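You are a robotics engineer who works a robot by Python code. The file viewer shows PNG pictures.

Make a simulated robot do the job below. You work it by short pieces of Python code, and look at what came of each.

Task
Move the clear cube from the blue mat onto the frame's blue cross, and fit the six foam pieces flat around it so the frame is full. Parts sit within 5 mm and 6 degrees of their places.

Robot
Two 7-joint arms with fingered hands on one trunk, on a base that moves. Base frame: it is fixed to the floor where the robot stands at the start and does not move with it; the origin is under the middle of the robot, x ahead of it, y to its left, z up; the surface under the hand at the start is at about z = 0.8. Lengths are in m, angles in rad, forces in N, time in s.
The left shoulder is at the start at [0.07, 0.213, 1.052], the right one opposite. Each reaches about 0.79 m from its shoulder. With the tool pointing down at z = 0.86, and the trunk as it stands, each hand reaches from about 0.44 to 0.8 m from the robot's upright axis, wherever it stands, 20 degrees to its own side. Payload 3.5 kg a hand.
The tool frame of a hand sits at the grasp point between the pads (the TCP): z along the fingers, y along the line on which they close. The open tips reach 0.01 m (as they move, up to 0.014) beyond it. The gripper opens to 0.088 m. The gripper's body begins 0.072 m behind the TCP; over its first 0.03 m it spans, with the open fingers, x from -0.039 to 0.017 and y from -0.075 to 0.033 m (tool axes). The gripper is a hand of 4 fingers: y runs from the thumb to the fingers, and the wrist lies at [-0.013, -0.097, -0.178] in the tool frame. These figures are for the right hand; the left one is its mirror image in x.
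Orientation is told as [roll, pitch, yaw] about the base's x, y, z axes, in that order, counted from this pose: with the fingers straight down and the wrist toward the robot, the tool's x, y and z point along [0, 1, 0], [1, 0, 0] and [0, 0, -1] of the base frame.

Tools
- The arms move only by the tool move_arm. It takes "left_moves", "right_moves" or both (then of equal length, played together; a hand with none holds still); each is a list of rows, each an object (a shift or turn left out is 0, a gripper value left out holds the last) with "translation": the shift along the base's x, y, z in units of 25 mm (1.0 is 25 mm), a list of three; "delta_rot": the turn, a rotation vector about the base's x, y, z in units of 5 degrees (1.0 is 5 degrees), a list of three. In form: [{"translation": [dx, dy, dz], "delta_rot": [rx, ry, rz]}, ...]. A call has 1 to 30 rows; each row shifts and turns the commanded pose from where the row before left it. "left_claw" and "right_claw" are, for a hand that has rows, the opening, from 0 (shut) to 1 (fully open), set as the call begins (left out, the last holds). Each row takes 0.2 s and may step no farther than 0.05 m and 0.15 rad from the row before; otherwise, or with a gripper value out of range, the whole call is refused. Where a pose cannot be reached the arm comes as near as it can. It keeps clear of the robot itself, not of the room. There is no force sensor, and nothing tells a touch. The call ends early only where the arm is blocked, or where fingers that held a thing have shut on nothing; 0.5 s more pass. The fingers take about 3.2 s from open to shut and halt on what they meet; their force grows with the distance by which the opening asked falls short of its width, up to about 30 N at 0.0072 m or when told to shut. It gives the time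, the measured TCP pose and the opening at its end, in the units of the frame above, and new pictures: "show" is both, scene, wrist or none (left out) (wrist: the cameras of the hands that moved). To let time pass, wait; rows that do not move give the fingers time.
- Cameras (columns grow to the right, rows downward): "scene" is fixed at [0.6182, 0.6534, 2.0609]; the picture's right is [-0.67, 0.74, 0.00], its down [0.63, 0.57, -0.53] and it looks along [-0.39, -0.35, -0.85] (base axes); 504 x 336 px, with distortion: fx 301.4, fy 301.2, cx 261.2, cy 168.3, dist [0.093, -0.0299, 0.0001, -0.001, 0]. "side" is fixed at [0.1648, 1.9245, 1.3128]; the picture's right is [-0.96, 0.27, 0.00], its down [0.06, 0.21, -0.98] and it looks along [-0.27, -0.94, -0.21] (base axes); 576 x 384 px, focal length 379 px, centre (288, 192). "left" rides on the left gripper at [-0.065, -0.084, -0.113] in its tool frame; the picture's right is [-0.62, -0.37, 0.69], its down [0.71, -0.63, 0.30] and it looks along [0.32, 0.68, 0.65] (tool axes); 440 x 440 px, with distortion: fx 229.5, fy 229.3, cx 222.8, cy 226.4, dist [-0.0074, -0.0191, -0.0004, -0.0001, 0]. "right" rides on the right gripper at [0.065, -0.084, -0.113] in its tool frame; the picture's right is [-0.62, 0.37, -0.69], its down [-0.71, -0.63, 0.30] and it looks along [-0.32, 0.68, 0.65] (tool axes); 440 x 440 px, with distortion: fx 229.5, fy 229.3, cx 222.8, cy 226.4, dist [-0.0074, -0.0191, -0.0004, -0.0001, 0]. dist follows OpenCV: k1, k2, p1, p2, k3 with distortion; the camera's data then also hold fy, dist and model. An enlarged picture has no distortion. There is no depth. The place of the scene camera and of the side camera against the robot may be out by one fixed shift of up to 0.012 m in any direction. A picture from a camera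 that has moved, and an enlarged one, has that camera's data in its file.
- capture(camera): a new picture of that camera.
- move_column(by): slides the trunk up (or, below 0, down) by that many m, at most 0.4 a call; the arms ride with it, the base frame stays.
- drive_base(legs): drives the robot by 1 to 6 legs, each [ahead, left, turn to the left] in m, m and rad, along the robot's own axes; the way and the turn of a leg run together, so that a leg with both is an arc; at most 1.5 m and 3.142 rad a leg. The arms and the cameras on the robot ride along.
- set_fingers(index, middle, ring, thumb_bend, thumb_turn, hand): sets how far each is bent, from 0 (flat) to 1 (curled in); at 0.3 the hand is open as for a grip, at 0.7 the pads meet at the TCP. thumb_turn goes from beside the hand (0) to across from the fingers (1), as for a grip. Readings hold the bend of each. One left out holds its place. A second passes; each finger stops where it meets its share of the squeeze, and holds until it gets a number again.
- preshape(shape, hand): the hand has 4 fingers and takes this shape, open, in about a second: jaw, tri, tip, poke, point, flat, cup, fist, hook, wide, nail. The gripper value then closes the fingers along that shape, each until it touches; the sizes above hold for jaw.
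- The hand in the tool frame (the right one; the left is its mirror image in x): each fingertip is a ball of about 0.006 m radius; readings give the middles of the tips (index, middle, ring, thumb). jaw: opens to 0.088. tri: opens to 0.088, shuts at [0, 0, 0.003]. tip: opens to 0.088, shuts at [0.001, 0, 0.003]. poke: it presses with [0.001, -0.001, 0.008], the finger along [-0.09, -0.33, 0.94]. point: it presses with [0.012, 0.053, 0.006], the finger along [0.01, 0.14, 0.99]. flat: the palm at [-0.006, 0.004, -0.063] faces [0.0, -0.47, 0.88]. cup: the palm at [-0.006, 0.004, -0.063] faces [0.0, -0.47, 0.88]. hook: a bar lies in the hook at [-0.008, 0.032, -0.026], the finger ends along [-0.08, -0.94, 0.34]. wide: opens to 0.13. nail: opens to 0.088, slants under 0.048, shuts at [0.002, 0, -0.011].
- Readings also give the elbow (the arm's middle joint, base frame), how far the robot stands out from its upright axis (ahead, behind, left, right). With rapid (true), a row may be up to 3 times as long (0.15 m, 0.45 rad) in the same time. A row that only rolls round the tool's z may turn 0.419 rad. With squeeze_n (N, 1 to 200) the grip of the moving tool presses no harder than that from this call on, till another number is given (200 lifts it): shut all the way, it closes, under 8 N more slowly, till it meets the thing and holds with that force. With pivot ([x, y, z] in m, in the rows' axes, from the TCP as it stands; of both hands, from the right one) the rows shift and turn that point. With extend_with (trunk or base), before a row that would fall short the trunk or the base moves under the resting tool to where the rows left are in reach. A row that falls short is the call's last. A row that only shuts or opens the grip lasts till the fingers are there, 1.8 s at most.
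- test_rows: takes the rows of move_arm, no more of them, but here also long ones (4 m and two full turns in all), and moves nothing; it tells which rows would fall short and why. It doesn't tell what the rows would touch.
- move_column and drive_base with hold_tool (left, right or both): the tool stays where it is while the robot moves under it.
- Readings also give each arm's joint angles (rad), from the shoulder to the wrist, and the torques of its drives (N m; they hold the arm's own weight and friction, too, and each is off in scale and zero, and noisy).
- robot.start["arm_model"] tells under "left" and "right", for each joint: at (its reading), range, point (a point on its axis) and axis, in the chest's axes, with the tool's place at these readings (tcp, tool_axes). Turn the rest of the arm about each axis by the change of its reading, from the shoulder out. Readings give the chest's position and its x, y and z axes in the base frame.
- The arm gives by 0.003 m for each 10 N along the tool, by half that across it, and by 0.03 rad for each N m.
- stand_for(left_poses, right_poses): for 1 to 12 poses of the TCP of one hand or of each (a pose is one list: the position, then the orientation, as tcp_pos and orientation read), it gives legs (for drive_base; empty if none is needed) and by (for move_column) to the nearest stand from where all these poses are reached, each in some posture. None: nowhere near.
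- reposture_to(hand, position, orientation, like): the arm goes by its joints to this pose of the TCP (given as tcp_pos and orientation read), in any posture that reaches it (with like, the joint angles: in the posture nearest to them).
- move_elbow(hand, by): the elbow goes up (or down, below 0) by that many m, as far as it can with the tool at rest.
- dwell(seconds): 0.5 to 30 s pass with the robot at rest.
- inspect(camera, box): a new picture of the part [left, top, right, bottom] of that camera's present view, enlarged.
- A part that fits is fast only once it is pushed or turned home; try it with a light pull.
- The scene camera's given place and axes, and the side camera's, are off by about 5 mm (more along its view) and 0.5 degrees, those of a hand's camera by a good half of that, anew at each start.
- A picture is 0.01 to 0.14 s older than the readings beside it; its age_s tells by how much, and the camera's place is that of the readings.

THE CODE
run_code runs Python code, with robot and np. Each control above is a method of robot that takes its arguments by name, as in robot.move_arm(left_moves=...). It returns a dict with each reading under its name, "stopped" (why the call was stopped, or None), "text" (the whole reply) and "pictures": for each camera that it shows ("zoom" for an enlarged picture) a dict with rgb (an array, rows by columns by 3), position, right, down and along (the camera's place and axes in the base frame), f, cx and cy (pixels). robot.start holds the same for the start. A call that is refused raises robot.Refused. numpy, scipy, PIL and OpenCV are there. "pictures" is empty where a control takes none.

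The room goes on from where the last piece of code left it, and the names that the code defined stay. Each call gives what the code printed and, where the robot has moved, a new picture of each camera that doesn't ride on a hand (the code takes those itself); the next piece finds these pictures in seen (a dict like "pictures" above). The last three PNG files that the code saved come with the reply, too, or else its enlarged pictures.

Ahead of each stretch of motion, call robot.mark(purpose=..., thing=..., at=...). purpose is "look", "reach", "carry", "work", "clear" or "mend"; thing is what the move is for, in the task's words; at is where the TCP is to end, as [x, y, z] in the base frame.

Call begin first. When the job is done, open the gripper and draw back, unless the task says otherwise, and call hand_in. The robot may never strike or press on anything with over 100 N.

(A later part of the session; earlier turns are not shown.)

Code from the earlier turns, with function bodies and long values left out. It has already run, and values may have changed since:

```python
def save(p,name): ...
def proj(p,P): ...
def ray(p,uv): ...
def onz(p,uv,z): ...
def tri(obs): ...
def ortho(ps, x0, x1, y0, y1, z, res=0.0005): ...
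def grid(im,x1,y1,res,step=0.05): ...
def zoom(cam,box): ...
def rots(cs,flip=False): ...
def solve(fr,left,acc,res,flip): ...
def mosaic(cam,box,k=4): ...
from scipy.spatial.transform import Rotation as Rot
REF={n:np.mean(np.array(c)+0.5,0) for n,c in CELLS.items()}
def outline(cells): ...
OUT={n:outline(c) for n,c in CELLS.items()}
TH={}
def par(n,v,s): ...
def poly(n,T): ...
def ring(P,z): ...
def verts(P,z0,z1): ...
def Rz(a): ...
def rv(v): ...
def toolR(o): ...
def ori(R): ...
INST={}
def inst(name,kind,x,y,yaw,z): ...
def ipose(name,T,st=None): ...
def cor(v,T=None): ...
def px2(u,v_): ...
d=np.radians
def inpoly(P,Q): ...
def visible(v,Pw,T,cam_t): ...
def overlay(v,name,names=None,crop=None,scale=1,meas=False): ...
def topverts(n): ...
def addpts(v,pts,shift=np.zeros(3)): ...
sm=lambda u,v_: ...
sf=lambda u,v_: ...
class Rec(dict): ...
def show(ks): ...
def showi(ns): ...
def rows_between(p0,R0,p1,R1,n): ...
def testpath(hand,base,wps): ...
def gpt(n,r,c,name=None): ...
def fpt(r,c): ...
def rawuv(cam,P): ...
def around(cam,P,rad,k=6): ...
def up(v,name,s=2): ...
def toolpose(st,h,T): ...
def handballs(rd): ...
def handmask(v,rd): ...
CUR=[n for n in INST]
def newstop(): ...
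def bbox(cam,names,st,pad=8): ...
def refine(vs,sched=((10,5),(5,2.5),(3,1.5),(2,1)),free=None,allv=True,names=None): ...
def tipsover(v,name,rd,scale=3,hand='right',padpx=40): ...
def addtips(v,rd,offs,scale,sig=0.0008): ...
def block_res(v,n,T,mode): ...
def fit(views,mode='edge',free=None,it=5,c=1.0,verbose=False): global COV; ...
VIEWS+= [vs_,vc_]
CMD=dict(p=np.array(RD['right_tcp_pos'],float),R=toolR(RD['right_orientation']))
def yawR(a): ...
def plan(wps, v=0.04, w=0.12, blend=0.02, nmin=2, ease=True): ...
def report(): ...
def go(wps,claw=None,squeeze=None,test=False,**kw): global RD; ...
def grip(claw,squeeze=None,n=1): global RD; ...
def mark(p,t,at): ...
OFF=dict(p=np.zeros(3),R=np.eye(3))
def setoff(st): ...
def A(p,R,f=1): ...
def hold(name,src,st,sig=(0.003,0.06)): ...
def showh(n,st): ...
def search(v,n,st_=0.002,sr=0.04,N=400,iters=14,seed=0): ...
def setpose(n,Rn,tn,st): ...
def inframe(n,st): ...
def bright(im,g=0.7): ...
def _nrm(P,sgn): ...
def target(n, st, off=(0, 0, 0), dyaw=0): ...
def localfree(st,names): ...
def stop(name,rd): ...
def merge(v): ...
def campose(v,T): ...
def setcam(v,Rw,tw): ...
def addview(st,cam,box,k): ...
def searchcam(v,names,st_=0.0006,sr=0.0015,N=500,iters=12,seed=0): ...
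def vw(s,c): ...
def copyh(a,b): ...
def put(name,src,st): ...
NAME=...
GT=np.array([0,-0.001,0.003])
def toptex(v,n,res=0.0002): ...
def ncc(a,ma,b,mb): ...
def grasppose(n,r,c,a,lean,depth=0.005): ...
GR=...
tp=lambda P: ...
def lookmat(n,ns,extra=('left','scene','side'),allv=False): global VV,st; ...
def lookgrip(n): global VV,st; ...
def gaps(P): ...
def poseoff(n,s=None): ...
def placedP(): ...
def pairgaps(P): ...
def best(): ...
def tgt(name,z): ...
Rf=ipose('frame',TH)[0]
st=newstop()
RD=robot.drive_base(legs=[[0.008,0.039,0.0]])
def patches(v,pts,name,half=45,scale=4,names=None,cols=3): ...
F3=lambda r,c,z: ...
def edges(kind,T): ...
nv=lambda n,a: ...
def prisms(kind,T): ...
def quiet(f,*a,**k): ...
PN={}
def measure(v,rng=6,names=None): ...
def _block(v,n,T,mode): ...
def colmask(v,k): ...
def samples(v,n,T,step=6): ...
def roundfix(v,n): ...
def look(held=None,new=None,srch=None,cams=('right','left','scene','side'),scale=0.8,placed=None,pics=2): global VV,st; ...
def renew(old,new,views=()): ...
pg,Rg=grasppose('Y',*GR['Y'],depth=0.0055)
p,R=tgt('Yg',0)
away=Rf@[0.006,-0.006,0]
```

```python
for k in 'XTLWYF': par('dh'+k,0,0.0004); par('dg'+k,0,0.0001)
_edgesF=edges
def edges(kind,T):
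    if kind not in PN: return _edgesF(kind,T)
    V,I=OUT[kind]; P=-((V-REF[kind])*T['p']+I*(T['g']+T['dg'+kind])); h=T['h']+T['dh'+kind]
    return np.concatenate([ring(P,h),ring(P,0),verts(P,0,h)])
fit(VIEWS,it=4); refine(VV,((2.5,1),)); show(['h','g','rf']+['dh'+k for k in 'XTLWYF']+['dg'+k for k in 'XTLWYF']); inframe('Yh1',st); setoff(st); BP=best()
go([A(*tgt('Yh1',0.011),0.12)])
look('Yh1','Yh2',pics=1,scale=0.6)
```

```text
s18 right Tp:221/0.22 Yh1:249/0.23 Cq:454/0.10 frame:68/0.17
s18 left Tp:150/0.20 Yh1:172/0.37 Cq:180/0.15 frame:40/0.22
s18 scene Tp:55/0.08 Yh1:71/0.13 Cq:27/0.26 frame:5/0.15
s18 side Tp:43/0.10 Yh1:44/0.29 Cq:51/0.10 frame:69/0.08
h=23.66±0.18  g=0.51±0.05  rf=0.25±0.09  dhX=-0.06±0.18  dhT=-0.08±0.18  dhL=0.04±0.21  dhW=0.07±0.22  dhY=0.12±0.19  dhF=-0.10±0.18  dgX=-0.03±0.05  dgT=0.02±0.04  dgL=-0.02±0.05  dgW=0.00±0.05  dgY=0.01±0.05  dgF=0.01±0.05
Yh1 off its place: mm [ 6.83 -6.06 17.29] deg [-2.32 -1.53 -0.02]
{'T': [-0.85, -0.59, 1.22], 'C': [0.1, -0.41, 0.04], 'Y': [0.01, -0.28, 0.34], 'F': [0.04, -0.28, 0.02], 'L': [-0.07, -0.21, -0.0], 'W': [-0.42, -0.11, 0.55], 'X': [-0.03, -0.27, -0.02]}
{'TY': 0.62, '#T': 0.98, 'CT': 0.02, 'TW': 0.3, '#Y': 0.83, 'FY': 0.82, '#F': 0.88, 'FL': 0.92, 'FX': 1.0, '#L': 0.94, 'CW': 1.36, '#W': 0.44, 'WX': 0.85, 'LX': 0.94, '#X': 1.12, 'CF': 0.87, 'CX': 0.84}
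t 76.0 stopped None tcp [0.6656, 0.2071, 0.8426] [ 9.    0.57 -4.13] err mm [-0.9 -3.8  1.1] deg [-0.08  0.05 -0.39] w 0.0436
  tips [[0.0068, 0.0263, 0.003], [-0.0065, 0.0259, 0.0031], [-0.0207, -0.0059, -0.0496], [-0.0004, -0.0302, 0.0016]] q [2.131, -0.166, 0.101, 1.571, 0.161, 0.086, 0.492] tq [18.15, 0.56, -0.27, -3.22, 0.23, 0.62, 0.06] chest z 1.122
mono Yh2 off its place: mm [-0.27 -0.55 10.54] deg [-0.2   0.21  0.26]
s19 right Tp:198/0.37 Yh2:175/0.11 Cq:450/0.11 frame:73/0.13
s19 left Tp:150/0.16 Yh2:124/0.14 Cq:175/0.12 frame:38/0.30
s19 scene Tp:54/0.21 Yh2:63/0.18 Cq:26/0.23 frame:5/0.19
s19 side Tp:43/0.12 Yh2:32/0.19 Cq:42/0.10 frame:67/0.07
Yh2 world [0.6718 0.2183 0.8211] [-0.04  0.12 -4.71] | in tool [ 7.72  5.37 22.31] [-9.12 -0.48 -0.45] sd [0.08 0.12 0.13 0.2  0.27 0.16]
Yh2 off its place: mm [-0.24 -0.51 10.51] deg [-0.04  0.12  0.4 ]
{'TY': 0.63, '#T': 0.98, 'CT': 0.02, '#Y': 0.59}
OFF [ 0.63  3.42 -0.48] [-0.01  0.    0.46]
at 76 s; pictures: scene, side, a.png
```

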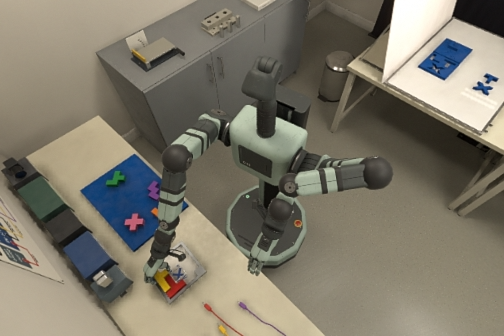

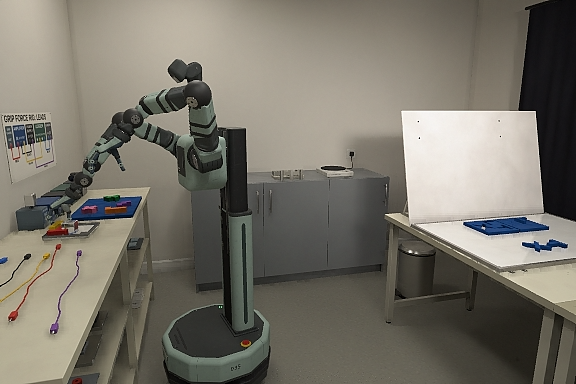

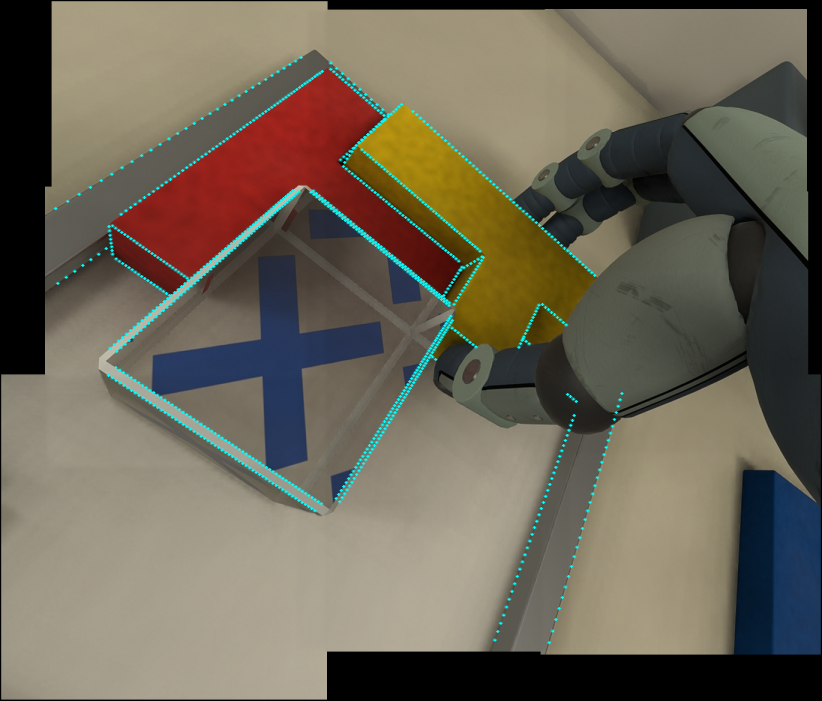

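```python
go([A(*tgt('Yh2',0.0),0.1)])
look('Yh2','Yh3',pics=0)
e,a=inframe('Yh3',st)
if abs(e[2])<0.0012 and np.abs(a).max()<1.5:
    mark('clear',NAME['Y'],CMD['p']+[0,0,0.06]); grip(0.68)
    put('Yp','Yh3',st); look(placed='Yp',pics=1,scale=0.6)
```

```text
t 77.3 stopped None tcp [0.6657, 0.2076, 0.8317] [ 9.    0.52 -4.13] err mm [-1.  -3.6  0.7] deg [-0.11  0.12 -0.33] w 0.0433
  tips [[0.0079, 0.0265, 0.0029], [-0.0074, 0.0273, 0.003], [-0.0215, -0.0049, -0.0505], [-0.0004, -0.0302, 0.0016]] q [2.105, -0.166, 0.099, 1.559, 0.164, 0.101, 0.494] tq [17.99, 0.48, -0.56, -3.65, 0.12, 0.46, -0.01] chest z 1.122
mono Yh3 off its place: mm [-0.3  -0.63  0.78] deg [ 0.73 -0.06  1.44]
s20 right Tp:202/0.50 Yh3:160/0.16 Cq:444/0.14 frame:73/0.13
s20 left Tp:149/0.17 Yh3:96/0.09 Cq:180/0.12 frame:41/0.32
s20 scene Tp:55/0.11 Yh3:51/0.14 Cq:26/0.23 frame:6/0.14
s20 side Tp:44/0.14 Yh3:22/0.11 Cq:40/0.10 frame:67/0.07
Yh3 world [0.6718 0.2182 0.8112] [ 0.87  0.02 -3.5 ] | in tool [ 8.06  5.26 22.44] [-8.22 -0.32  0.77] sd [0.1  0.13 0.14 0.23 0.28 0.19]
Yh3 off its place: mm [-0.24 -0.57  0.62] deg [0.87 0.02 1.61]
{'TY': 0.25, '#T': 0.98, 'CT': 0.02, '#Y': 0.13}
OFF [ 0.78  4.05 -1.18] [ 0.03 -0.06  0.41]
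Yh3 off its place: mm [-0.24 -0.57  0.62] deg [0.87 0.02 1.61]
at 77 s; pictures: scene, side, 454_zoom.png, 455_zoom.png, 456_zoom.png
```

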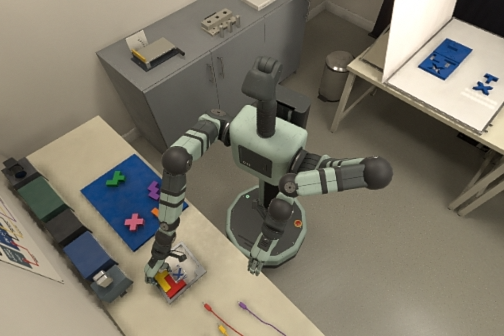

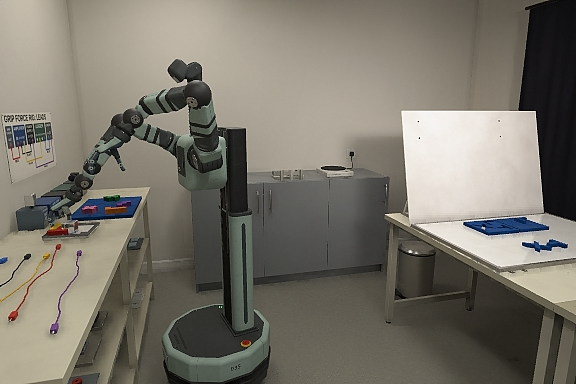

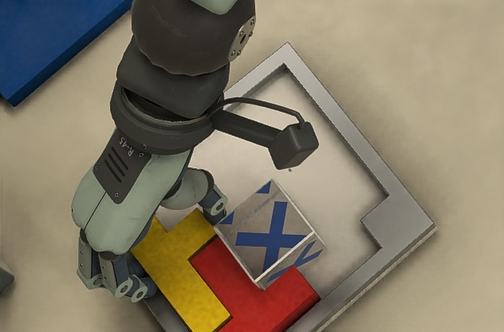

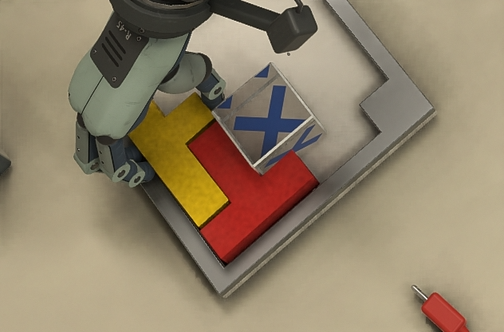

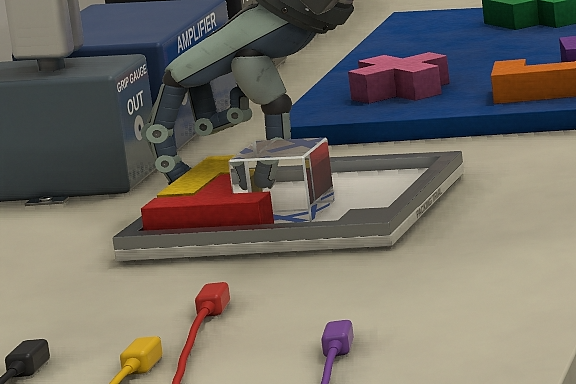

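```python
def nudge(n,dx=0,dy=0,dz=0,da=0):
    Rt,tt=toolpose(st,'right',TH); Ro,to=ipose(n,TH,st); D=Rz(d(da))
    go([A(to+D@(tt-to)+Rf@[dx,dy,dz]/1000,D@Rt)],nmin=1,ease=False)
nudge('Yh3',0.3,0.2,0,-0.8)
mark('clear',NAME['Y'],CMD['p']+[0,0,0.06]); grip(0.68)
put('Yp','Yh3',st); TH['Ypa']-=d(0.8); look(placed='Yp',srch=(0.0007,0.015),pics=1,scale=0.6)
```

```text
t 77.9 stopped None tcp [0.6661, 0.2078, 0.8316] [ 9.4   0.23 -4.81] err mm [-0.7 -3.6  0.6] deg [ 0.27 -0.2  -0.22] w 0.0429
  tips [[0.0079, 0.0265, 0.0029], [-0.0067, 0.0252, 0.0037], [-0.0215, -0.0049, -0.0505], [0.0, -0.0302, 0.0029]] q [2.103, -0.168, 0.101, 1.56, 0.169, 0.108, 0.504] tq [18.83, 0.51, -0.11, -3.36, 0.12, 0.47, 0.01] chest z 1.122
t 79.4 stopped None tcp [0.6662, 0.2078, 0.8317] [ 9.4   0.23 -4.7 ] err mm [-0.6 -3.6  0.7] deg [ 0.27 -0.2  -0.11] w 0.0608
  tips [[0.0069, 0.0352, 0.0031], [-0.0075, 0.0362, 0.0034], [-0.0202, -0.0059, -0.0479], [0.0004, -0.0378, 0.0028]] q [2.103, -0.168, 0.101, 1.56, 0.169, 0.108, 0.504] tq [18.44, 0.45, -0.26, -3.35, 0.2, 0.53, 0.04] chest z 1.122
score 0.86
mono Yp off its place: mm [ 0.24 -0.37  0.  ] deg [0.  0.  0.7]
s21 right Tp:209/0.22 Yp:173/0.21 Cq:427/0.11 frame:74/0.18
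s21 left Tp:151/0.14 Yp:100/0.07 Cq:175/0.12 frame:40/0.30
s21 scene Tp:55/0.12 Yp:59/0.25 Cq:26/0.23 frame:6/0.15
s21 side Tp:44/0.22 Yp:21/0.18 Cq:39/0.11 frame:67/0.07
Yp off its place: mm [ 0.26 -0.33  0.  ] deg [0.   0.   0.78]
{'TY': 0.91, '#T': 0.98, 'CT': 0.02, '#Y': 0.28}
OFF [ 0.53  4.02 -1.08] [-0.28  0.22  0.13]
at 79 s; pictures: scene, side, a.png
```

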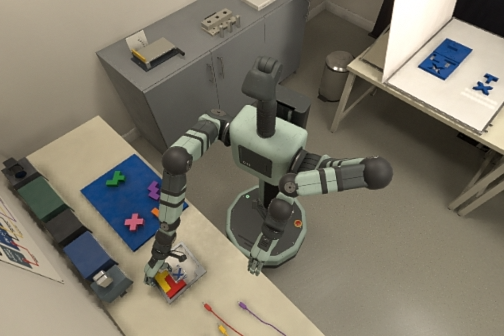

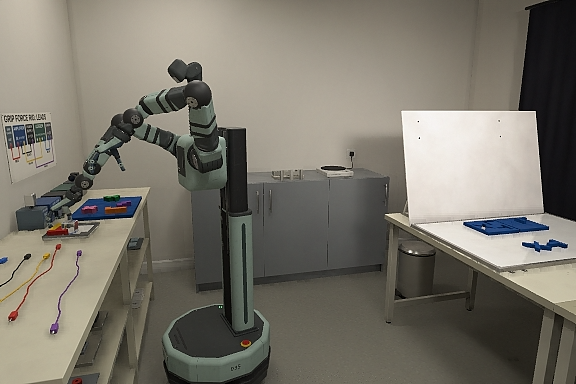

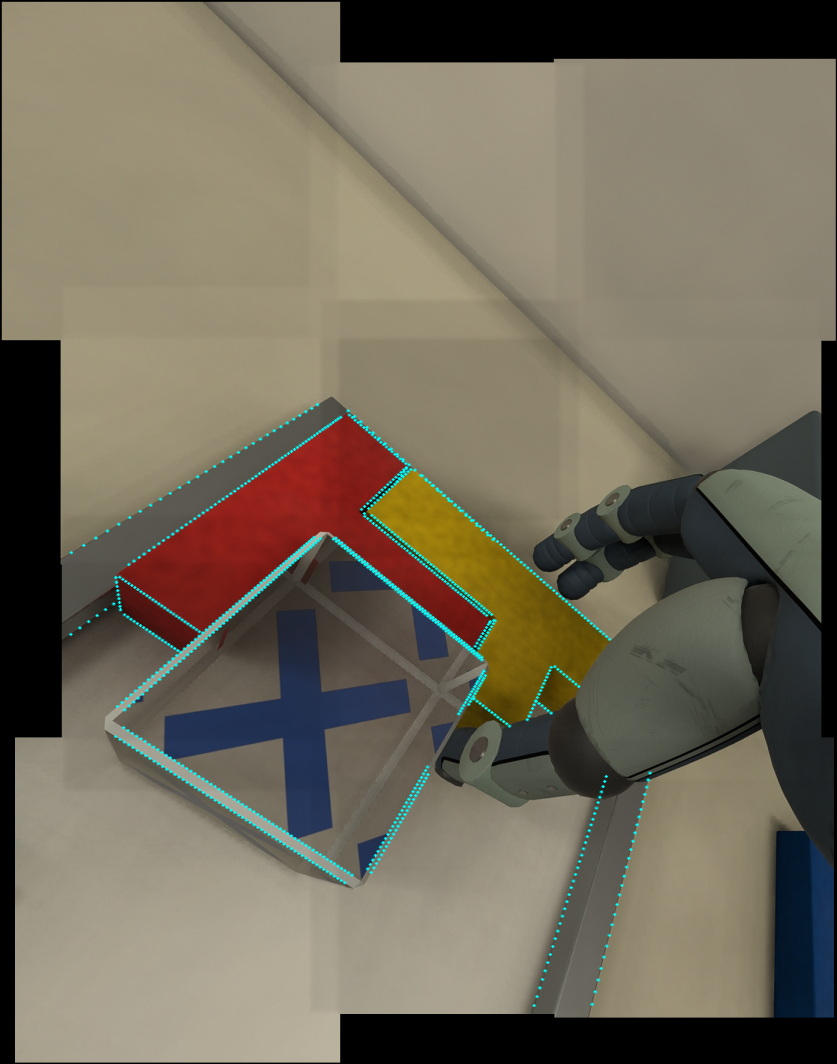

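```python
v=vw('s20','side'); c=cor(v); Rt,tt=toolpose('s20','right',TH)
for nm,u,x in (('ringDIP',(237,113),-0.015),('ringPIP',(204,126),-0.016),('idxPIP',(157,133),0.018),('idxDIP',(166,163),0.015)):
    o=Rt.T@(c['position']-tt); dd=Rt.T@ray(c,np.array(u,float)); print(nm,np.round((o+dd*(x-o[0])/dd[0])*1000,1))
GR['W']=(4.48,1.0,90,-18)
pg,Rg=grasppose('W',*GR['W'],depth=0.0055)
mark('reach',NAME['W'],pg)
OFF['p']=np.array([0.001,0.002,-0.001]); OFF['R']=np.eye(3)
go([(CMD['p']+[0,-0.003,0.055],CMD['R'],0.4),A(pg+[0,0,0.05],Rg),A(pg+[0,0,0.022],Rg,0.4)],blend=0.02)
lookmat('W',['W0','F0'],allv=True); BP=best()
```

```text
ringDIP [-15.   -4.8 -39. ]
ringPIP [-16.   17.2 -31.1]
idxPIP [ 18.   34.1 -31.4]
idxDIP [ 15.   31.1 -10.1]
t 83.5 stopped None tcp [0.4609, -0.1194, 0.8611] [-1.765e+01  6.000e-02 -7.586e+01] err mm [-1.1 -3.6  1.5] deg [ 0.14 -0.33 -0.22] w 0.061
  tips [[0.0069, 0.0352, 0.0031], [-0.0075, 0.0362, 0.0034], [-0.0202, -0.0059, -0.0479], [0.0004, -0.0378, 0.0028]] q [2.306, 0.033, -0.157, 2.11, 0.623, -0.3, 1.134] tq [14.6, -2.66, -1.37, -1.2, 0.92, 0.09, 0.08] chest z 1.1219
score 0.64
s22 right W0:306/0.25 F0:156/0.20 mat:21/0.52
s22 left Tp:150/0.16 Yp:163/0.13 Cq:187/0.15 frame:56/0.12
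s22 scene Tp:55/0.18 Yp:70/0.13 Cq:26/0.17 frame:25/0.08
s22 side Tp:45/0.20 Yp:21/0.11 Cq:55/0.09 frame:65/0.07
Tp off its place: mm [-0.85 -0.59  0.  ] deg [0.   0.   1.27]
Yp off its place: mm [ 0.3  -0.35  0.  ] deg [0.   0.   0.82]
Cq off its place: mm [ 0.14 -0.43  0.  ] deg [0.   0.   0.08]
hand from grasp pose mm [ 2.16 -0.79 22.1 ] deg [ 0.12 -0.32 -0.24] OFF [ 1.23  4.28 -1.1 ]
{'T': [-0.85, -0.59, 1.27], 'Y': [0.3, -0.35, 0.82], 'C': [0.14, -0.43, 0.08], 'F': [0.18, -0.35, -0.1], 'L': [-0.03, -0.22, -0.02], 'W': [-0.41, -0.12, 0.58], 'X': [0.05, -0.29, -0.02]}
{'TY': 0.95, '#T': 0.96, 'CT': 0.0, 'TW': 0.3, '#Y': 0.21, 'FY': 0.57, '#F': 0.75, 'FL': 0.88, 'FX': 1.0, '#L': 0.91, 'CW': 1.38, '#W': 0.43, 'WX': 0.84, 'LX': 0.93, '#X': 1.2, 'CF': 0.9, 'CX': 0.83}
at 84 s; pictures: scene, side, a.png
```

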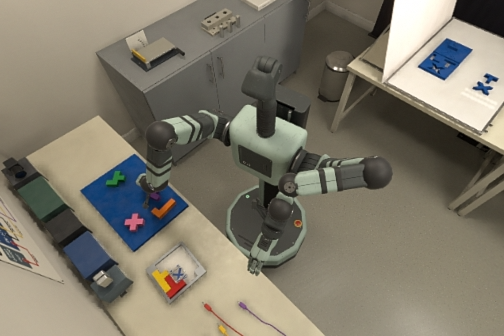

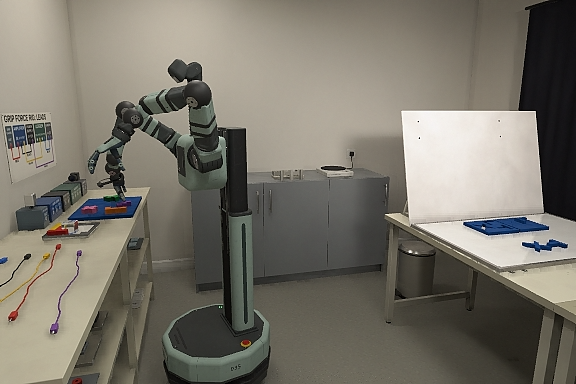

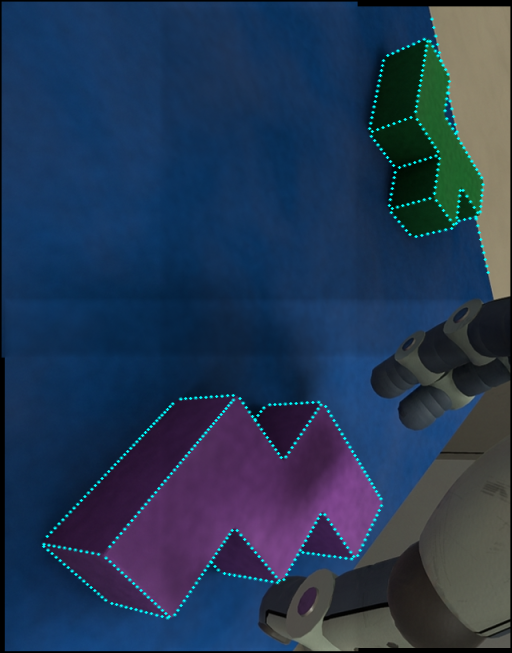

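```python
GR['W']=(4.48,1.0,90,-12); pg,Rg=grasppose('W',*GR['W'],depth=0.005)
def placepose(n):
    r_,c_,ya,le=GR[n]; R=yawR(ya+np.degrees(TH['framea']))@rv([0,d(le),0]); return np.r_[fpt(r_,c_),TH['zf']+TH['h']-0.005]-R@GT,R
def pretest(n):
    p,R=placepose(n); rows,Q=plan([A(pg,Rg),A(pg+[0,0,0.055],Rg),A(p+[0,0,0.066],R),A(p,R)],w=0.2,ease=False,blend=0.005)
    tx=robot.test_rows(right_moves=rows)['text'].split('\n')[0]; print(len(rows),tx); assert 'every row' in tx
pretest('W')
go([A(pg,Rg,0.25)])
grip(0,squeeze=3.5)
lookgrip('W')
```

```text
18 every row is in reach
t 84.8 stopped None tcp [0.4621, -0.1178, 0.8387] [-12.03   0.11 -75.92] err mm [ 0.3 -4.3  0.6] deg [ 0.22 -0.26 -0.54] w 0.061
  tips [[0.0069, 0.0352, 0.0031], [-0.0075, 0.0362, 0.0034], [-0.0202, -0.0059, -0.0479], [0.0004, -0.0378, 0.0028]] q [2.265, 0.061, -0.143, 2.154, 0.606, -0.15, 1.241] tq [14.67, -2.0, -1.73, -0.68, 0.82, 0.1, 0.08] chest z 1.1219
t 86.3 stopped None tcp [0.4606, -0.1175, 0.8396] [-12.03   0.11 -75.92] err mm [-1.2 -4.   1.5] deg [ 0.22 -0.26 -0.54] w 0.0432
  tips [[0.007, 0.0274, 0.0039], [-0.0062, 0.0267, 0.0027], [-0.0206, -0.0057, -0.0493], [0.0004, -0.0295, 0.0033]] q [2.269, 0.061, -0.143, 2.157, 0.606, -0.152, 1.241] tq [14.09, -2.07, -1.45, -0.9, 0.9, 0.04, 0.05] chest z 1.1219
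score 0.64
s23 right Wg:312/0.16
Wg world [ 0.4626 -0.107   0.818 ] [-1.3000e-01 -2.2000e-01 -1.6584e+02] | in tool [ 9.15 -9.23 20.22] [ -0.    11.84 -89.89] sd [0.09 0.11 0.14 0.23 0.23 0.12]
at 86 s; pictures: scene, side, a.png
```

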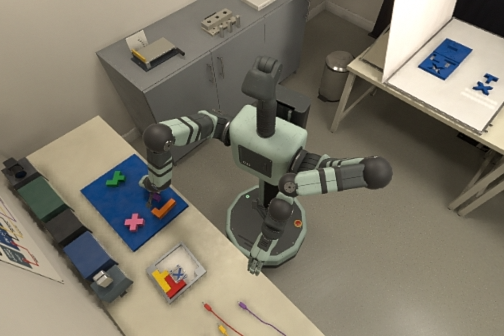

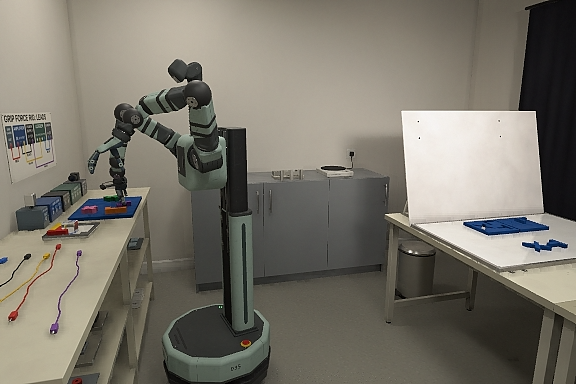

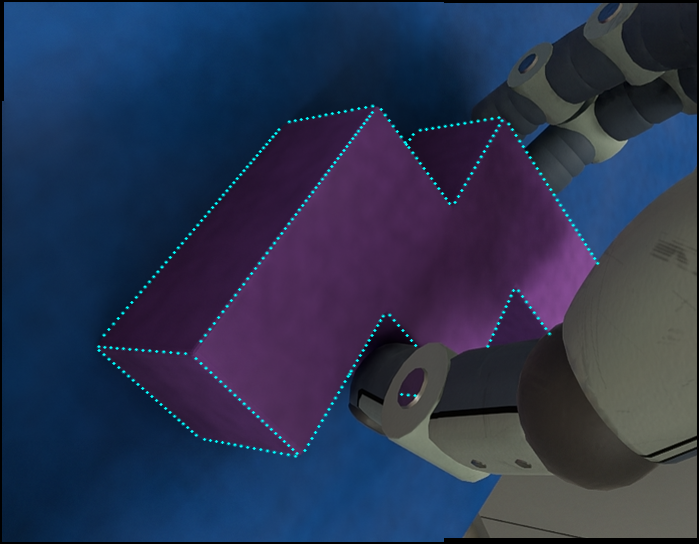

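```python
p,R=tgt('Wg',0); mark('carry',NAME['W'],p); print(np.degrees(ori(R)))
OFF['p']=np.array([0.0005,0.004,-0.0012]); OFF['R']=rv(d([-0.2,0,0.4])); away=Rf@[-0.009,0.009,0]
go([(CMD['p']+[0,0,0.055],CMD['R'],0.6),A(p+away+[0,0,0.072],R),A(p+away+[0,0,0.022],R,0.4)],blend=0.02,w=0.135)
look('Wg','Wh1',srch=(0.0007,0.03),scale=0.7)
```

```text
[-1.18393480e+01 -2.43216105e-02  8.53841581e+01]
t 92.4 stopped None tcp [0.5764, 0.2903, 0.8546] [-11.4    0.17  85.31] err mm [-1.3 -2.6  1.5] deg [ 0.04  0.45 -0.47] w 0.0429
  tips [[0.0083, 0.0261, 0.0024], [-0.0071, 0.0258, 0.0029], [-0.0217, -0.0049, -0.051], [0.0, -0.0303, 0.0024]] q [2.154, -0.033, 0.208, 1.63, -0.361, -0.087, -1.124] tq [18.3, 0.57, 1.78, -2.8, -0.69, 0.43, 0.0] chest z 1.1222
score 0.62
mono Wh1 off its place: mm [-10.1   11.23  22.56] deg [-0.12  0.46  0.24]
s24 right Tp:46/0.35 Wh1:312/0.26 Yp:104/0.34 Cq:256/0.16 frame:39/0.14
s24 left Tp:20/0.07 Wh1:136/0.33 Cq:4/0.92 frame:4/0.05
s24 scene Tp:55/0.15 Wh1:18/0.35 Yp:70/0.17 Cq:22/0.16 frame:6/0.57
s24 side Tp:42/0.20 Wh1:62/0.23 Yp:21/0.09 Cq:22/0.11 frame:35/0.08
Wh1 world [0.5713 0.2825 0.8331] [-0.19  0.36 -4.9 ] | in tool [ 9.38 -9.64 20.08] [ -0.15  11.69 -90.32] sd [0.07 0.08 0.1  0.18 0.19 0.09]
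Wh1 off its place: mm [-10.01  11.23  22.56] deg [-0.19  0.36  0.19]
{'TY': 0.95, '#T': 0.96, 'CT': 0.0, '#Y': 0.21, '#W': -10.22}
OFF [ 0.41  1.18 -1.6 ] [-0.11 -0.52  0.37]
at 92 s; pictures: scene, side, a.png, b.png
```

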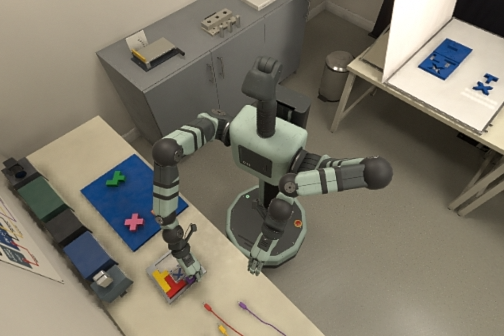

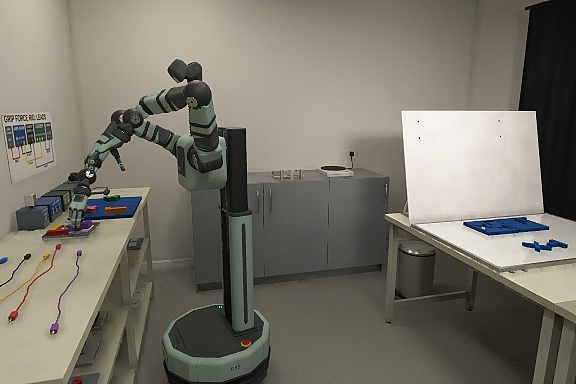

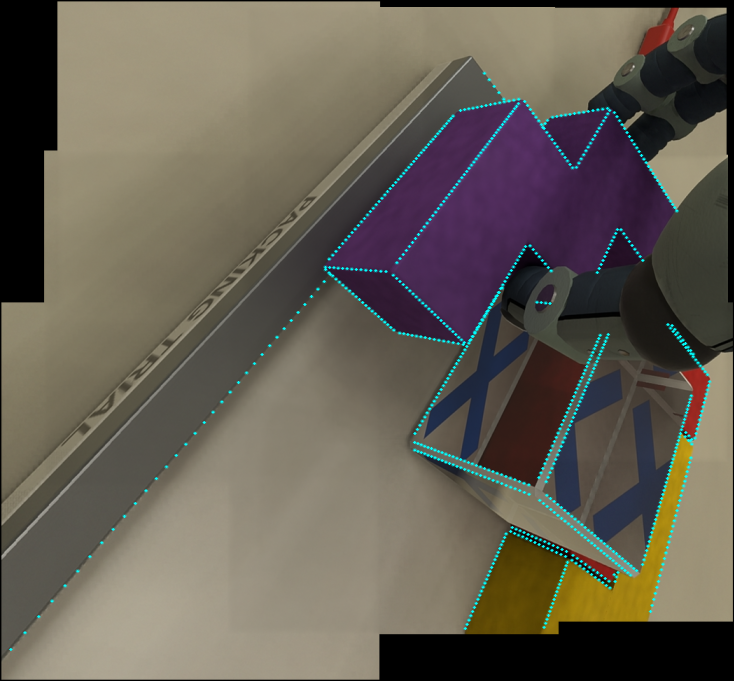

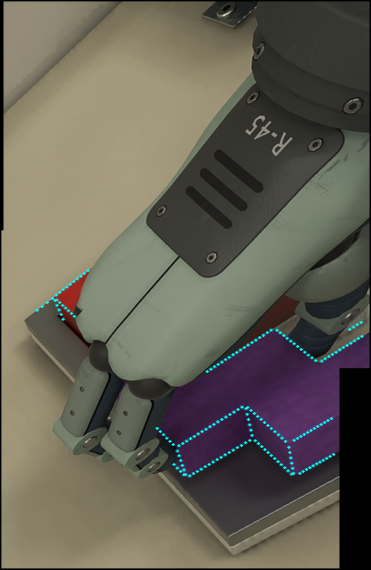

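```python
for s in ('s12','s15','s16','s18','s19','s21','s22','s24'):
    Rc,tc=campose(vw(s,'left'),TH); q=Rc.T@(F3(3,2,0.02)-tc); print(s,np.round(q*1000,2))
import inspect as _i
def look(held=None,new=None,srch=None,cams=('right','left','scene','side'),scale=0.7,placed=None,pics=1):
    global st,VV
    st=newstop()
    if held: hold(new,held,st); copyh(held,new)
    if placed: new=placed
    ns=[n for n in CUR if n=='frame' or INST[n].get('z')=='zf' or n==new]; fixed=[n for n in ns if n!=new]
    VV=[]
    for cam in cams:
        b=bbox(cam,ns,st,4)
        if cam=='right': b=[max(b[0],0),max(b[1],60),min(b[2],350),min(b[3],440)]
        v=addview(st,cam,b,{'right':3.5,'left':5}.get(cam,6)); v['inst']=list(ns); VV.append(v)
        if cam=='left':
            setcam(v,*campose(vw('s22','left'),TH))
            for i in range(6): par(f'{st}leftn{i}',TH[f'{st}leftn{i}'],0.0002 if i<3 else 0.0004)
        if cam=='right':
            p0=campose(v,TH); out=[]
            for seed in range(3): setcam(v,*p0); out.append((searchcam(v,fixed,seed=seed),campose(v,TH)))
            setcam(v,*max(out,key=lambda o:o[0])[1])
    quiet(refine,VV,((3,1.5),(2,1)),free=localfree(st,[]),allv=False,names=fixed)
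    if new:
        if srch: print('score',round(search(VV[0],new,*srch),2))
        fr=localfree(st,[new])
        quiet(refine,VV[:1],((6,3),(3,1.5),(2,1)),free=fr,allv=False,names=[new]); print('mono',end=' '); inframe(new,st)
        refine(VV,((3,2),(2.5,1.5),(2,1)),free=fr,allv=False)
        if held: showh(new,st)
        inframe(new,st); print(pairgaps({**placedP(),INST[new]['kind']:poseoff(new,st)}))
    setoff(st); print('OFF',np.round(OFF['p']*1000,2),np.round(Rot.from_matrix(OFF['R']).as_rotvec(degrees=True),2))
    for v,f in zip(VV[:max(pics,1)],'abc'): overlay(v,f+'.png',scale=scale if v['cam'] in('left','right') else 1.6)
BP['W']=np.array([-0.2,0.25,0.3])
go([A(*tgt('Wh1',0.011),0.15)])
look('Wh1','Wh2',pics=3)
```

```text
s12 [ 300.88 -178.09  338.76]
s15 [ 300.97 -178.16  338.89]
s16 [ 299.8  -176.95  339.34]
s18 [ 300.29 -177.69  338.3 ]
s19 [ 300.29 -177.69  338.27]
s21 [ 300.31 -177.68  338.33]
s22 [ 300.24 -177.51  338.83]
s24 [ 300.65 -177.81  338.67]
t 93.7 stopped None tcp [0.5864, 0.278, 0.8414] [-11.75  -0.23  85.43] err mm [ 0.1 -3.1 -0.2] deg [ 0.25  0.45 -0.47] w 0.0429
  tips [[0.0083, 0.0261, 0.0024], [-0.0071, 0.0258, 0.0029], [-0.0217, -0.0049, -0.051], [0.0, -0.0303, 0.0024]] q [2.115, -0.005, 0.18, 1.606, -0.386, -0.086, -1.162] tq [17.84, 0.36, 1.91, -3.01, -0.71, 0.34, 0.01] chest z 1.1222
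mono Wh2 off its place: mm [ 0.35 -0.77 10.73] deg [0.25 0.12 0.3 ]
s25 right Tp:47/0.76 Wh2:312/0.29 Yp:155/0.33 Cq:248/0.21 frame:65/0.16
s25 left Tp:40/0.60 Wh2:120/0.36 Yp:8/0.27 frame:17/0.34
s25 scene Tp:51/0.20 Wh2:19/0.34 Yp:70/0.18 Cq:16/0.22 frame:3/0.80
s25 side Tp:37/0.36 Wh2:65/0.17 Yp:21/0.11 Cq:14/0.19 frame:39/0.09
Wh2 world [0.5804 0.2695 0.8215] [ 0.13  0.04 -4.84] | in tool [ 9.44 -9.69 20.01] [ -0.16  11.71 -90.32] sd [0.07 0.07 0.1  0.17 0.18 0.09]
Wh2 off its place: mm [ 0.23 -0.91 10.88] deg [0.13 0.04 0.25]
{'TY': 0.95, '#T': 0.96, 'CT': 0.0, 'TW': -0.51, '#Y': 0.21, 'CW': 0.63, '#W': 1.24}
OFF [-0.01  2.38 -1.44] [-0.26 -0.53  0.42]
at 94 s; pictures: scene, side, a.png, b.png, c.png
```

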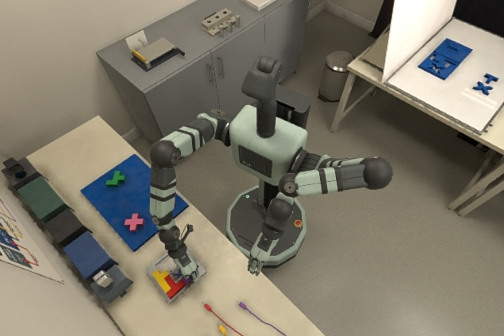

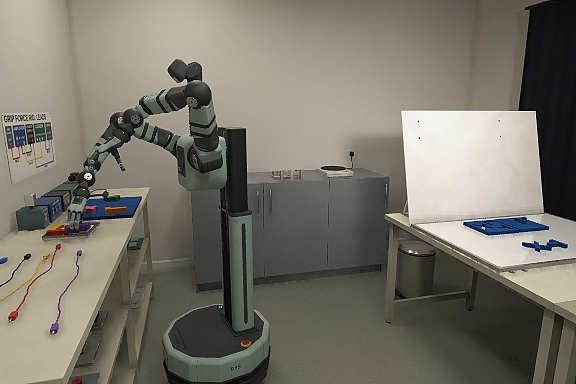

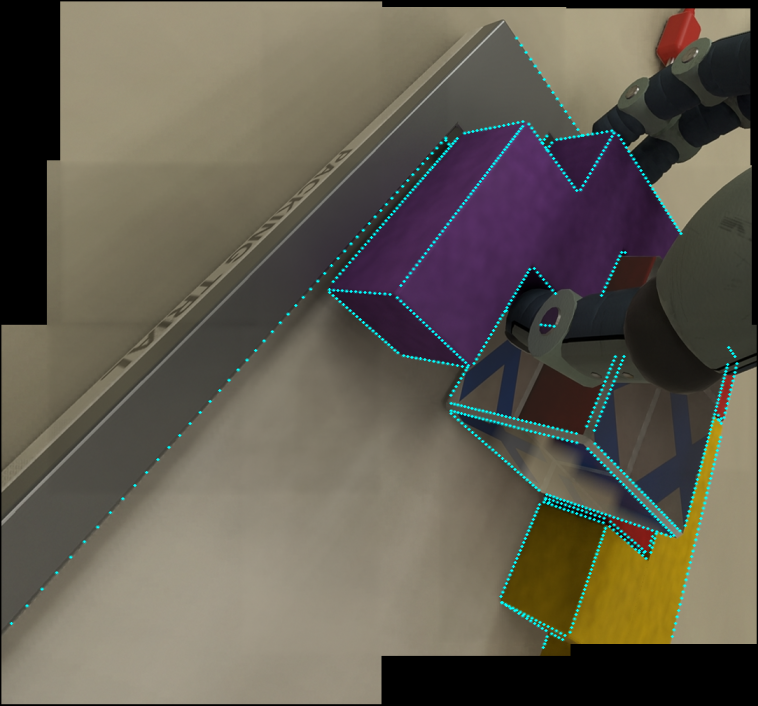

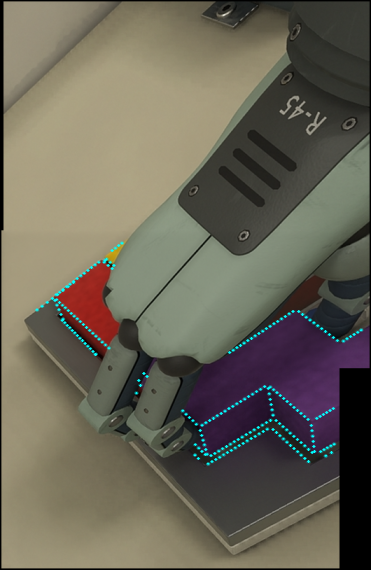

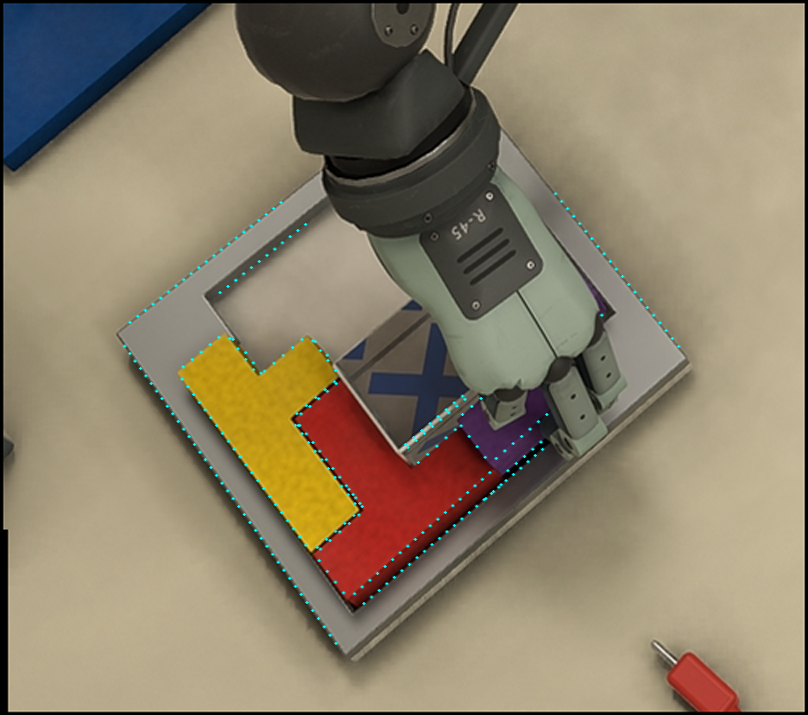

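```python
renew('Tp','Tq',VV); quiet(refine,VV,((4,2),(2,1)),free=localfree(st,['Tq','Wh2']),allv=False); inframe('Tq',st); inframe('Wh2',st); setoff(st)
BP['W']=np.array([-0.1,0.1,0.2])
go([A(*tgt('Wh2',0.0002),0.1)])
look('Wh2','Wh3')
```

```text
Tq off its place: mm [-0.39 -0.7   0.  ] deg [0.  0.  1.1]
Wh2 off its place: mm [ 0.22 -0.93 10.92] deg [0.14 0.03 0.23]
t 95.0 stopped None tcp [0.5858, 0.2793, 0.8322] [-11.75  -0.11  85.43] err mm [-0.3 -2.9  1.4] deg [ 0.28  0.48 -0.43] w 0.0429
  tips [[0.0083, 0.0261, 0.0024], [-0.0071, 0.0258, 0.0029], [-0.0217, -0.0049, -0.051], [0.0, -0.0303, 0.0024]] q [2.086, -0.012, 0.18, 1.592, -0.386, -0.07, -1.169] tq [18.09, -0.28, 1.87, -3.09, -0.62, 0.39, 0.03] chest z 1.1222
mono Wh3 off its place: mm [-0.55  0.35 -0.15] deg [ 0.1  -0.01  0.26]
s26 right Tq:36/0.27 Wh3:245/0.36 Yp:126/0.40 Cq:276/0.25 frame:38/0.20
s26 left Tq:56/0.37 Wh3:76/0.53 Yp:38/0.06 frame:4/0.04
s26 scene Tq:58/0.31 Wh3:14/0.54 Yp:67/0.17 Cq:16/0.22 frame:3/1.01
s26 side Tq:41/0.20 Wh3:38/0.32 Yp:21/0.11 Cq:12/0.09 frame:30/0.07
Wh3 world [0.5797 0.2708 0.8105] [ 0.02 -0.07 -4.86] | in tool [ 9.37 -9.7  19.96] [ -0.23  11.58 -90.35] sd [0.1  0.09 0.11 0.21 0.21 0.11]
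Wh3 off its place: mm [-0.6   0.28 -0.08] deg [ 0.02 -0.07  0.23]
{'TY': 0.79, '#T': 1.17, 'CT': 0.06, 'TW': 0.83, '#Y': 0.21, 'CW': 1.67, '#W': 0.43}
OFF [ 0.52  2.19 -1.15] [-0.35 -0.56  0.38]
at 95 s; pictures: scene, side, a.png
```

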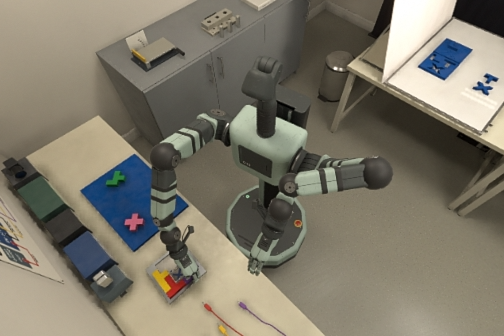

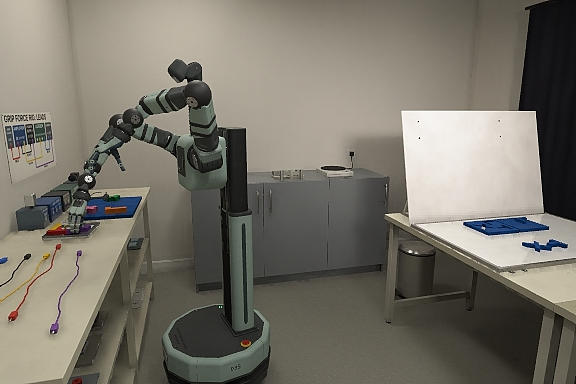

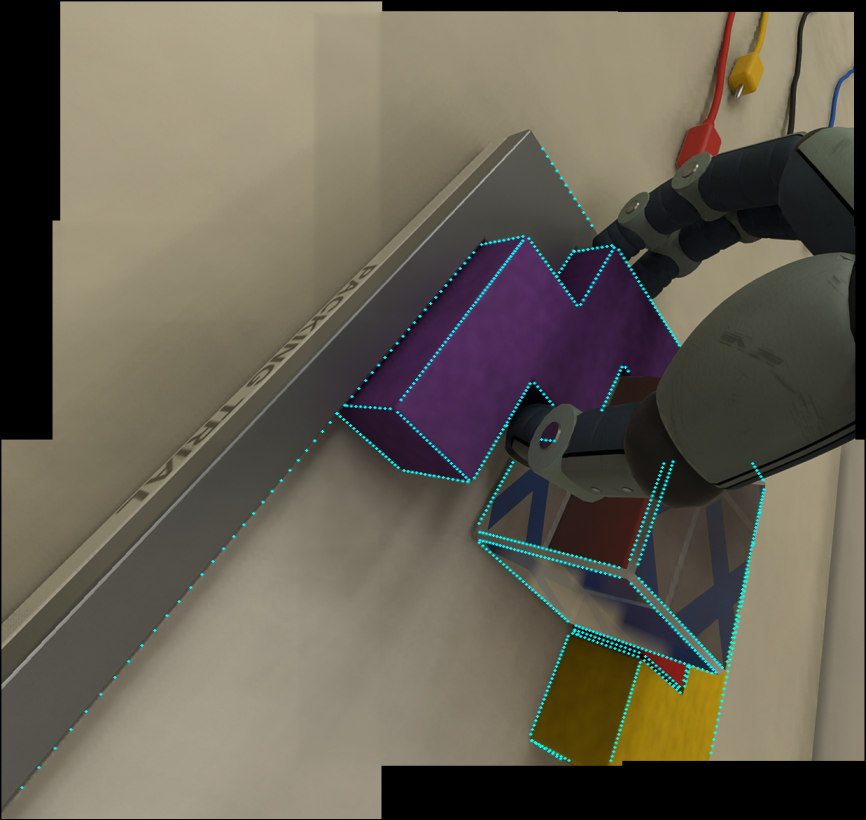

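```python
mark('clear',NAME['W'],CMD['p']+[0,0,0.055]); grip(0.64)
put('Wp','Wh3',st); look(placed='Wp',srch=(0.0007,0.015))
pg,Rg=grasppose('L',*GR['L'],depth=0.006)
mark('reach',NAME['L'],pg)
OFF['p']=np.array([0.001,0.004,-0.001]); OFF['R']=rv(d([-0.2,0.3,0.4]))
go([(CMD['p']+[-0.002,0,0.06],CMD['R'],0.55),A(pg+[0,0,0.055],Rg),A(pg+[0,0,0.024],Rg,0.5)],blend=0.015,w=0.14)
lookmat('L',['L0','X0','F0'],allv=True); BP=best()
```

```text
t 96.3 stopped None tcp [0.5859, 0.2793, 0.8322] [-11.75  -0.11  85.43] err mm [-0.2 -2.9  1.4] deg [ 0.28  0.48 -0.43] w 0.0556
  tips [[0.0068, 0.0342, 0.0033], [-0.0074, 0.033, 0.0031], [-0.0207, -0.0061, -0.0466], [0.0002, -0.0342, 0.0021]] q [2.086, -0.012, 0.18, 1.592, -0.386, -0.07, -1.169] tq [18.13, 0.24, 2.05, -2.92, -0.66, 0.31, 0.05] chest z 1.1222
score 0.6
mono Wp off its place: mm [-0.29  0.32  0.  ] deg [0.   0.   0.57]
s27 right Tq:36/0.27 Wp:253/0.36 Yp:125/0.34 Cq:266/0.23 frame:40/0.14
s27 left Tq:54/0.38 Wp:77/0.49 Yp:36/0.06 frame:4/0.01
s27 scene Tq:58/0.30 Wp:13/0.16 Yp:67/0.17 Cq:16/0.23 frame:3/1.00
s27 side Tq:38/0.16 Wp:38/0.33 Yp:21/0.11 Cq:12/0.09 frame:30/0.07
Wp off its place: mm [-0.29  0.32  0.  ] deg [0.   0.   0.59]
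{'TY': 0.79, '#T': 1.17, 'CT': 0.06, 'TW': 0.72, '#Y': 0.21, 'CW': 1.26, '#W': 0.42}
OFF [ 0.45  2.15 -1.26] [-0.36 -0.56  0.38]
t 102.2 stopped None tcp [0.4849, -0.0048, 0.8645] [ -0.29  -0.11 -83.88] err mm [-0.2 -3.4  3.2] deg [ 0.05 -0.03 -0.35] w 0.0556
  tips [[0.0068, 0.0342, 0.0033], [-0.0074, 0.033, 0.0031], [-0.0207, -0.0061, -0.0466], [0.0002, -0.0342, 0.0021]] q [2.346, -0.073, 0.183, 2.138, 0.744, -0.325, 1.656] tq [13.72, -0.38, -0.66, -1.59, 0.81, 0.05, 0.0] chest z 1.1223
score 0.76
s28 right X0:295/0.17 L0:213/0.20 F0:113/0.17 mat:67/0.38
s28 left Tq:131/0.12 Wp:126/0.32 Yp:163/0.13 Cq:148/0.10 frame:9/0.13
s28 scene Tq:58/0.28 Wp:54/0.17 Yp:67/0.11 Cq:22/0.11 frame:23/0.08
s28 side Tq:41/0.18 Wp:51/0.16 Yp:21/0.09 Cq:47/0.08 frame:40/0.08
Tq off its place: mm [-0.37 -0.74  0.  ] deg [0.   0.   0.92]
Wp off its place: mm [-0.28  0.33  0.  ] deg [0.   0.   0.63]
Yp off its place: mm [ 0.35 -0.42  0.  ] deg [0.   0.   0.88]
Cq off its place: mm [ 0.09 -0.43  0.  ] deg [0.   0.   0.07]
hand from grasp pose mm [ 0.03  0.35 25.22] deg [-0.18  0.16  0.11] OFF [ 0.65  3.99 -2.22]
{'T': [-0.37, -0.74, 0.92], 'W': [-0.28, 0.33, 0.63], 'Y': [0.35, -0.42, 0.88], 'C': [0.09, -0.43, 0.07], 'F': [0.19, -0.37, -0.17], 'L': [-0.06, -0.18, -0.09], 'X': [0.07, -0.17, -0.18]}
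{'TY': 0.96, '#T': 1.32, 'CT': 0.11, 'TW': 0.83, '#Y': 0.1, 'FY': 0.5, '#F': 0.69, 'FL': 0.87, 'FX': 1.05, '#L': 0.88, 'CW': 1.19, '#W': 0.37, 'WX': 0.94, 'LX': 0.99, '#X': 1.18, 'CF': 0.9, 'CX': 0.75}
at 102 s; pictures: scene, side, a.png
```

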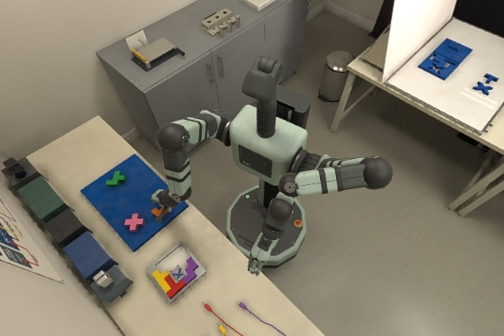

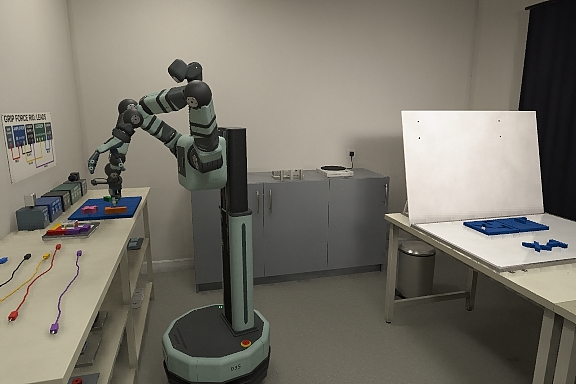

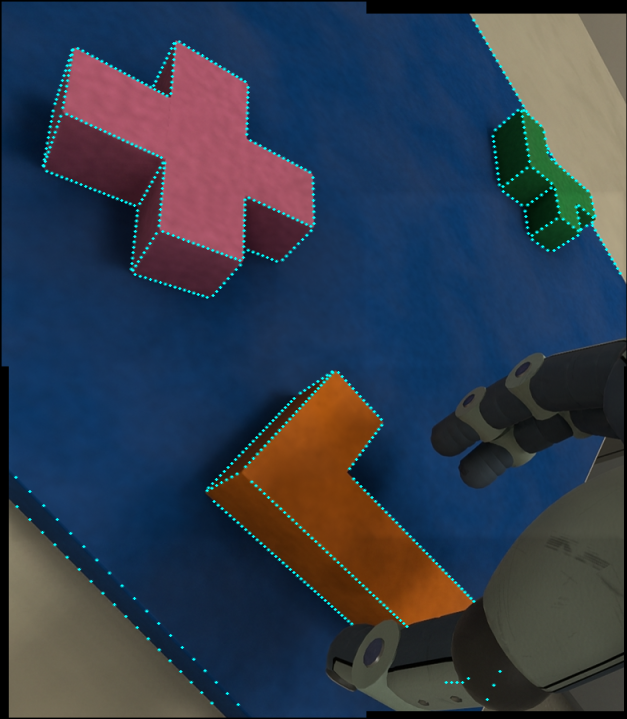

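```python
pretest('L')
go([A(pg+[0,0,0.0005],Rg,0.25)],claw=0.38,squeeze=10)
grip(0,squeeze=3.5)
lookgrip('L')
```

```text
19 every row is in reach
t 103.7 stopped None tcp [0.4844, -0.0053, 0.8385] [ -0.29  -0.11 -83.88] err mm [-0.3 -3.9  1.9] deg [-0.13  0.13 -0.24] w 0.0343
  tips [[0.0073, 0.023, 0.003], [-0.0067, 0.022, 0.0033], [-0.0204, -0.0061, -0.0458], [0.0, -0.0229, 0.002]] q [2.264, -0.077, 0.176, 2.112, 0.738, -0.276, 1.688] tq [14.1, -0.21, -0.52, -1.21, 0.88, -0.1, 0.02] chest z 1.1223
t 105.2 stopped None tcp [0.4844, -0.0053, 0.8387] [ -0.29  -0.11 -83.88] err mm [-0.3 -3.9  2.1] deg [-0.13  0.13 -0.24] w 0.0187
  tips [[0.0062, 0.016, 0.0042], [-0.0068, 0.0152, 0.003], [-0.0211, -0.0051, -0.0482], [-0.0002, -0.0167, 0.0041]] q [2.265, -0.077, 0.176, 2.112, 0.738, -0.278, 1.686] tq [14.55, -0.53, -0.3, -0.88, 0.82, -0.06, 0.04] chest z 1.1223
score 0.73
s29 right Lg:240/0.25
Lg world [ 0.4885 -0.0096  0.8165] [-1.3000e-01 -1.4000e-01 -1.7417e+02] | in tool [ 4.59  3.85 21.69] [-2.900e-01  7.000e-02 -9.031e+01] sd [0.09 0.16 0.17 0.47 0.25 0.15]
at 105 s; pictures: scene, side, a.png
```

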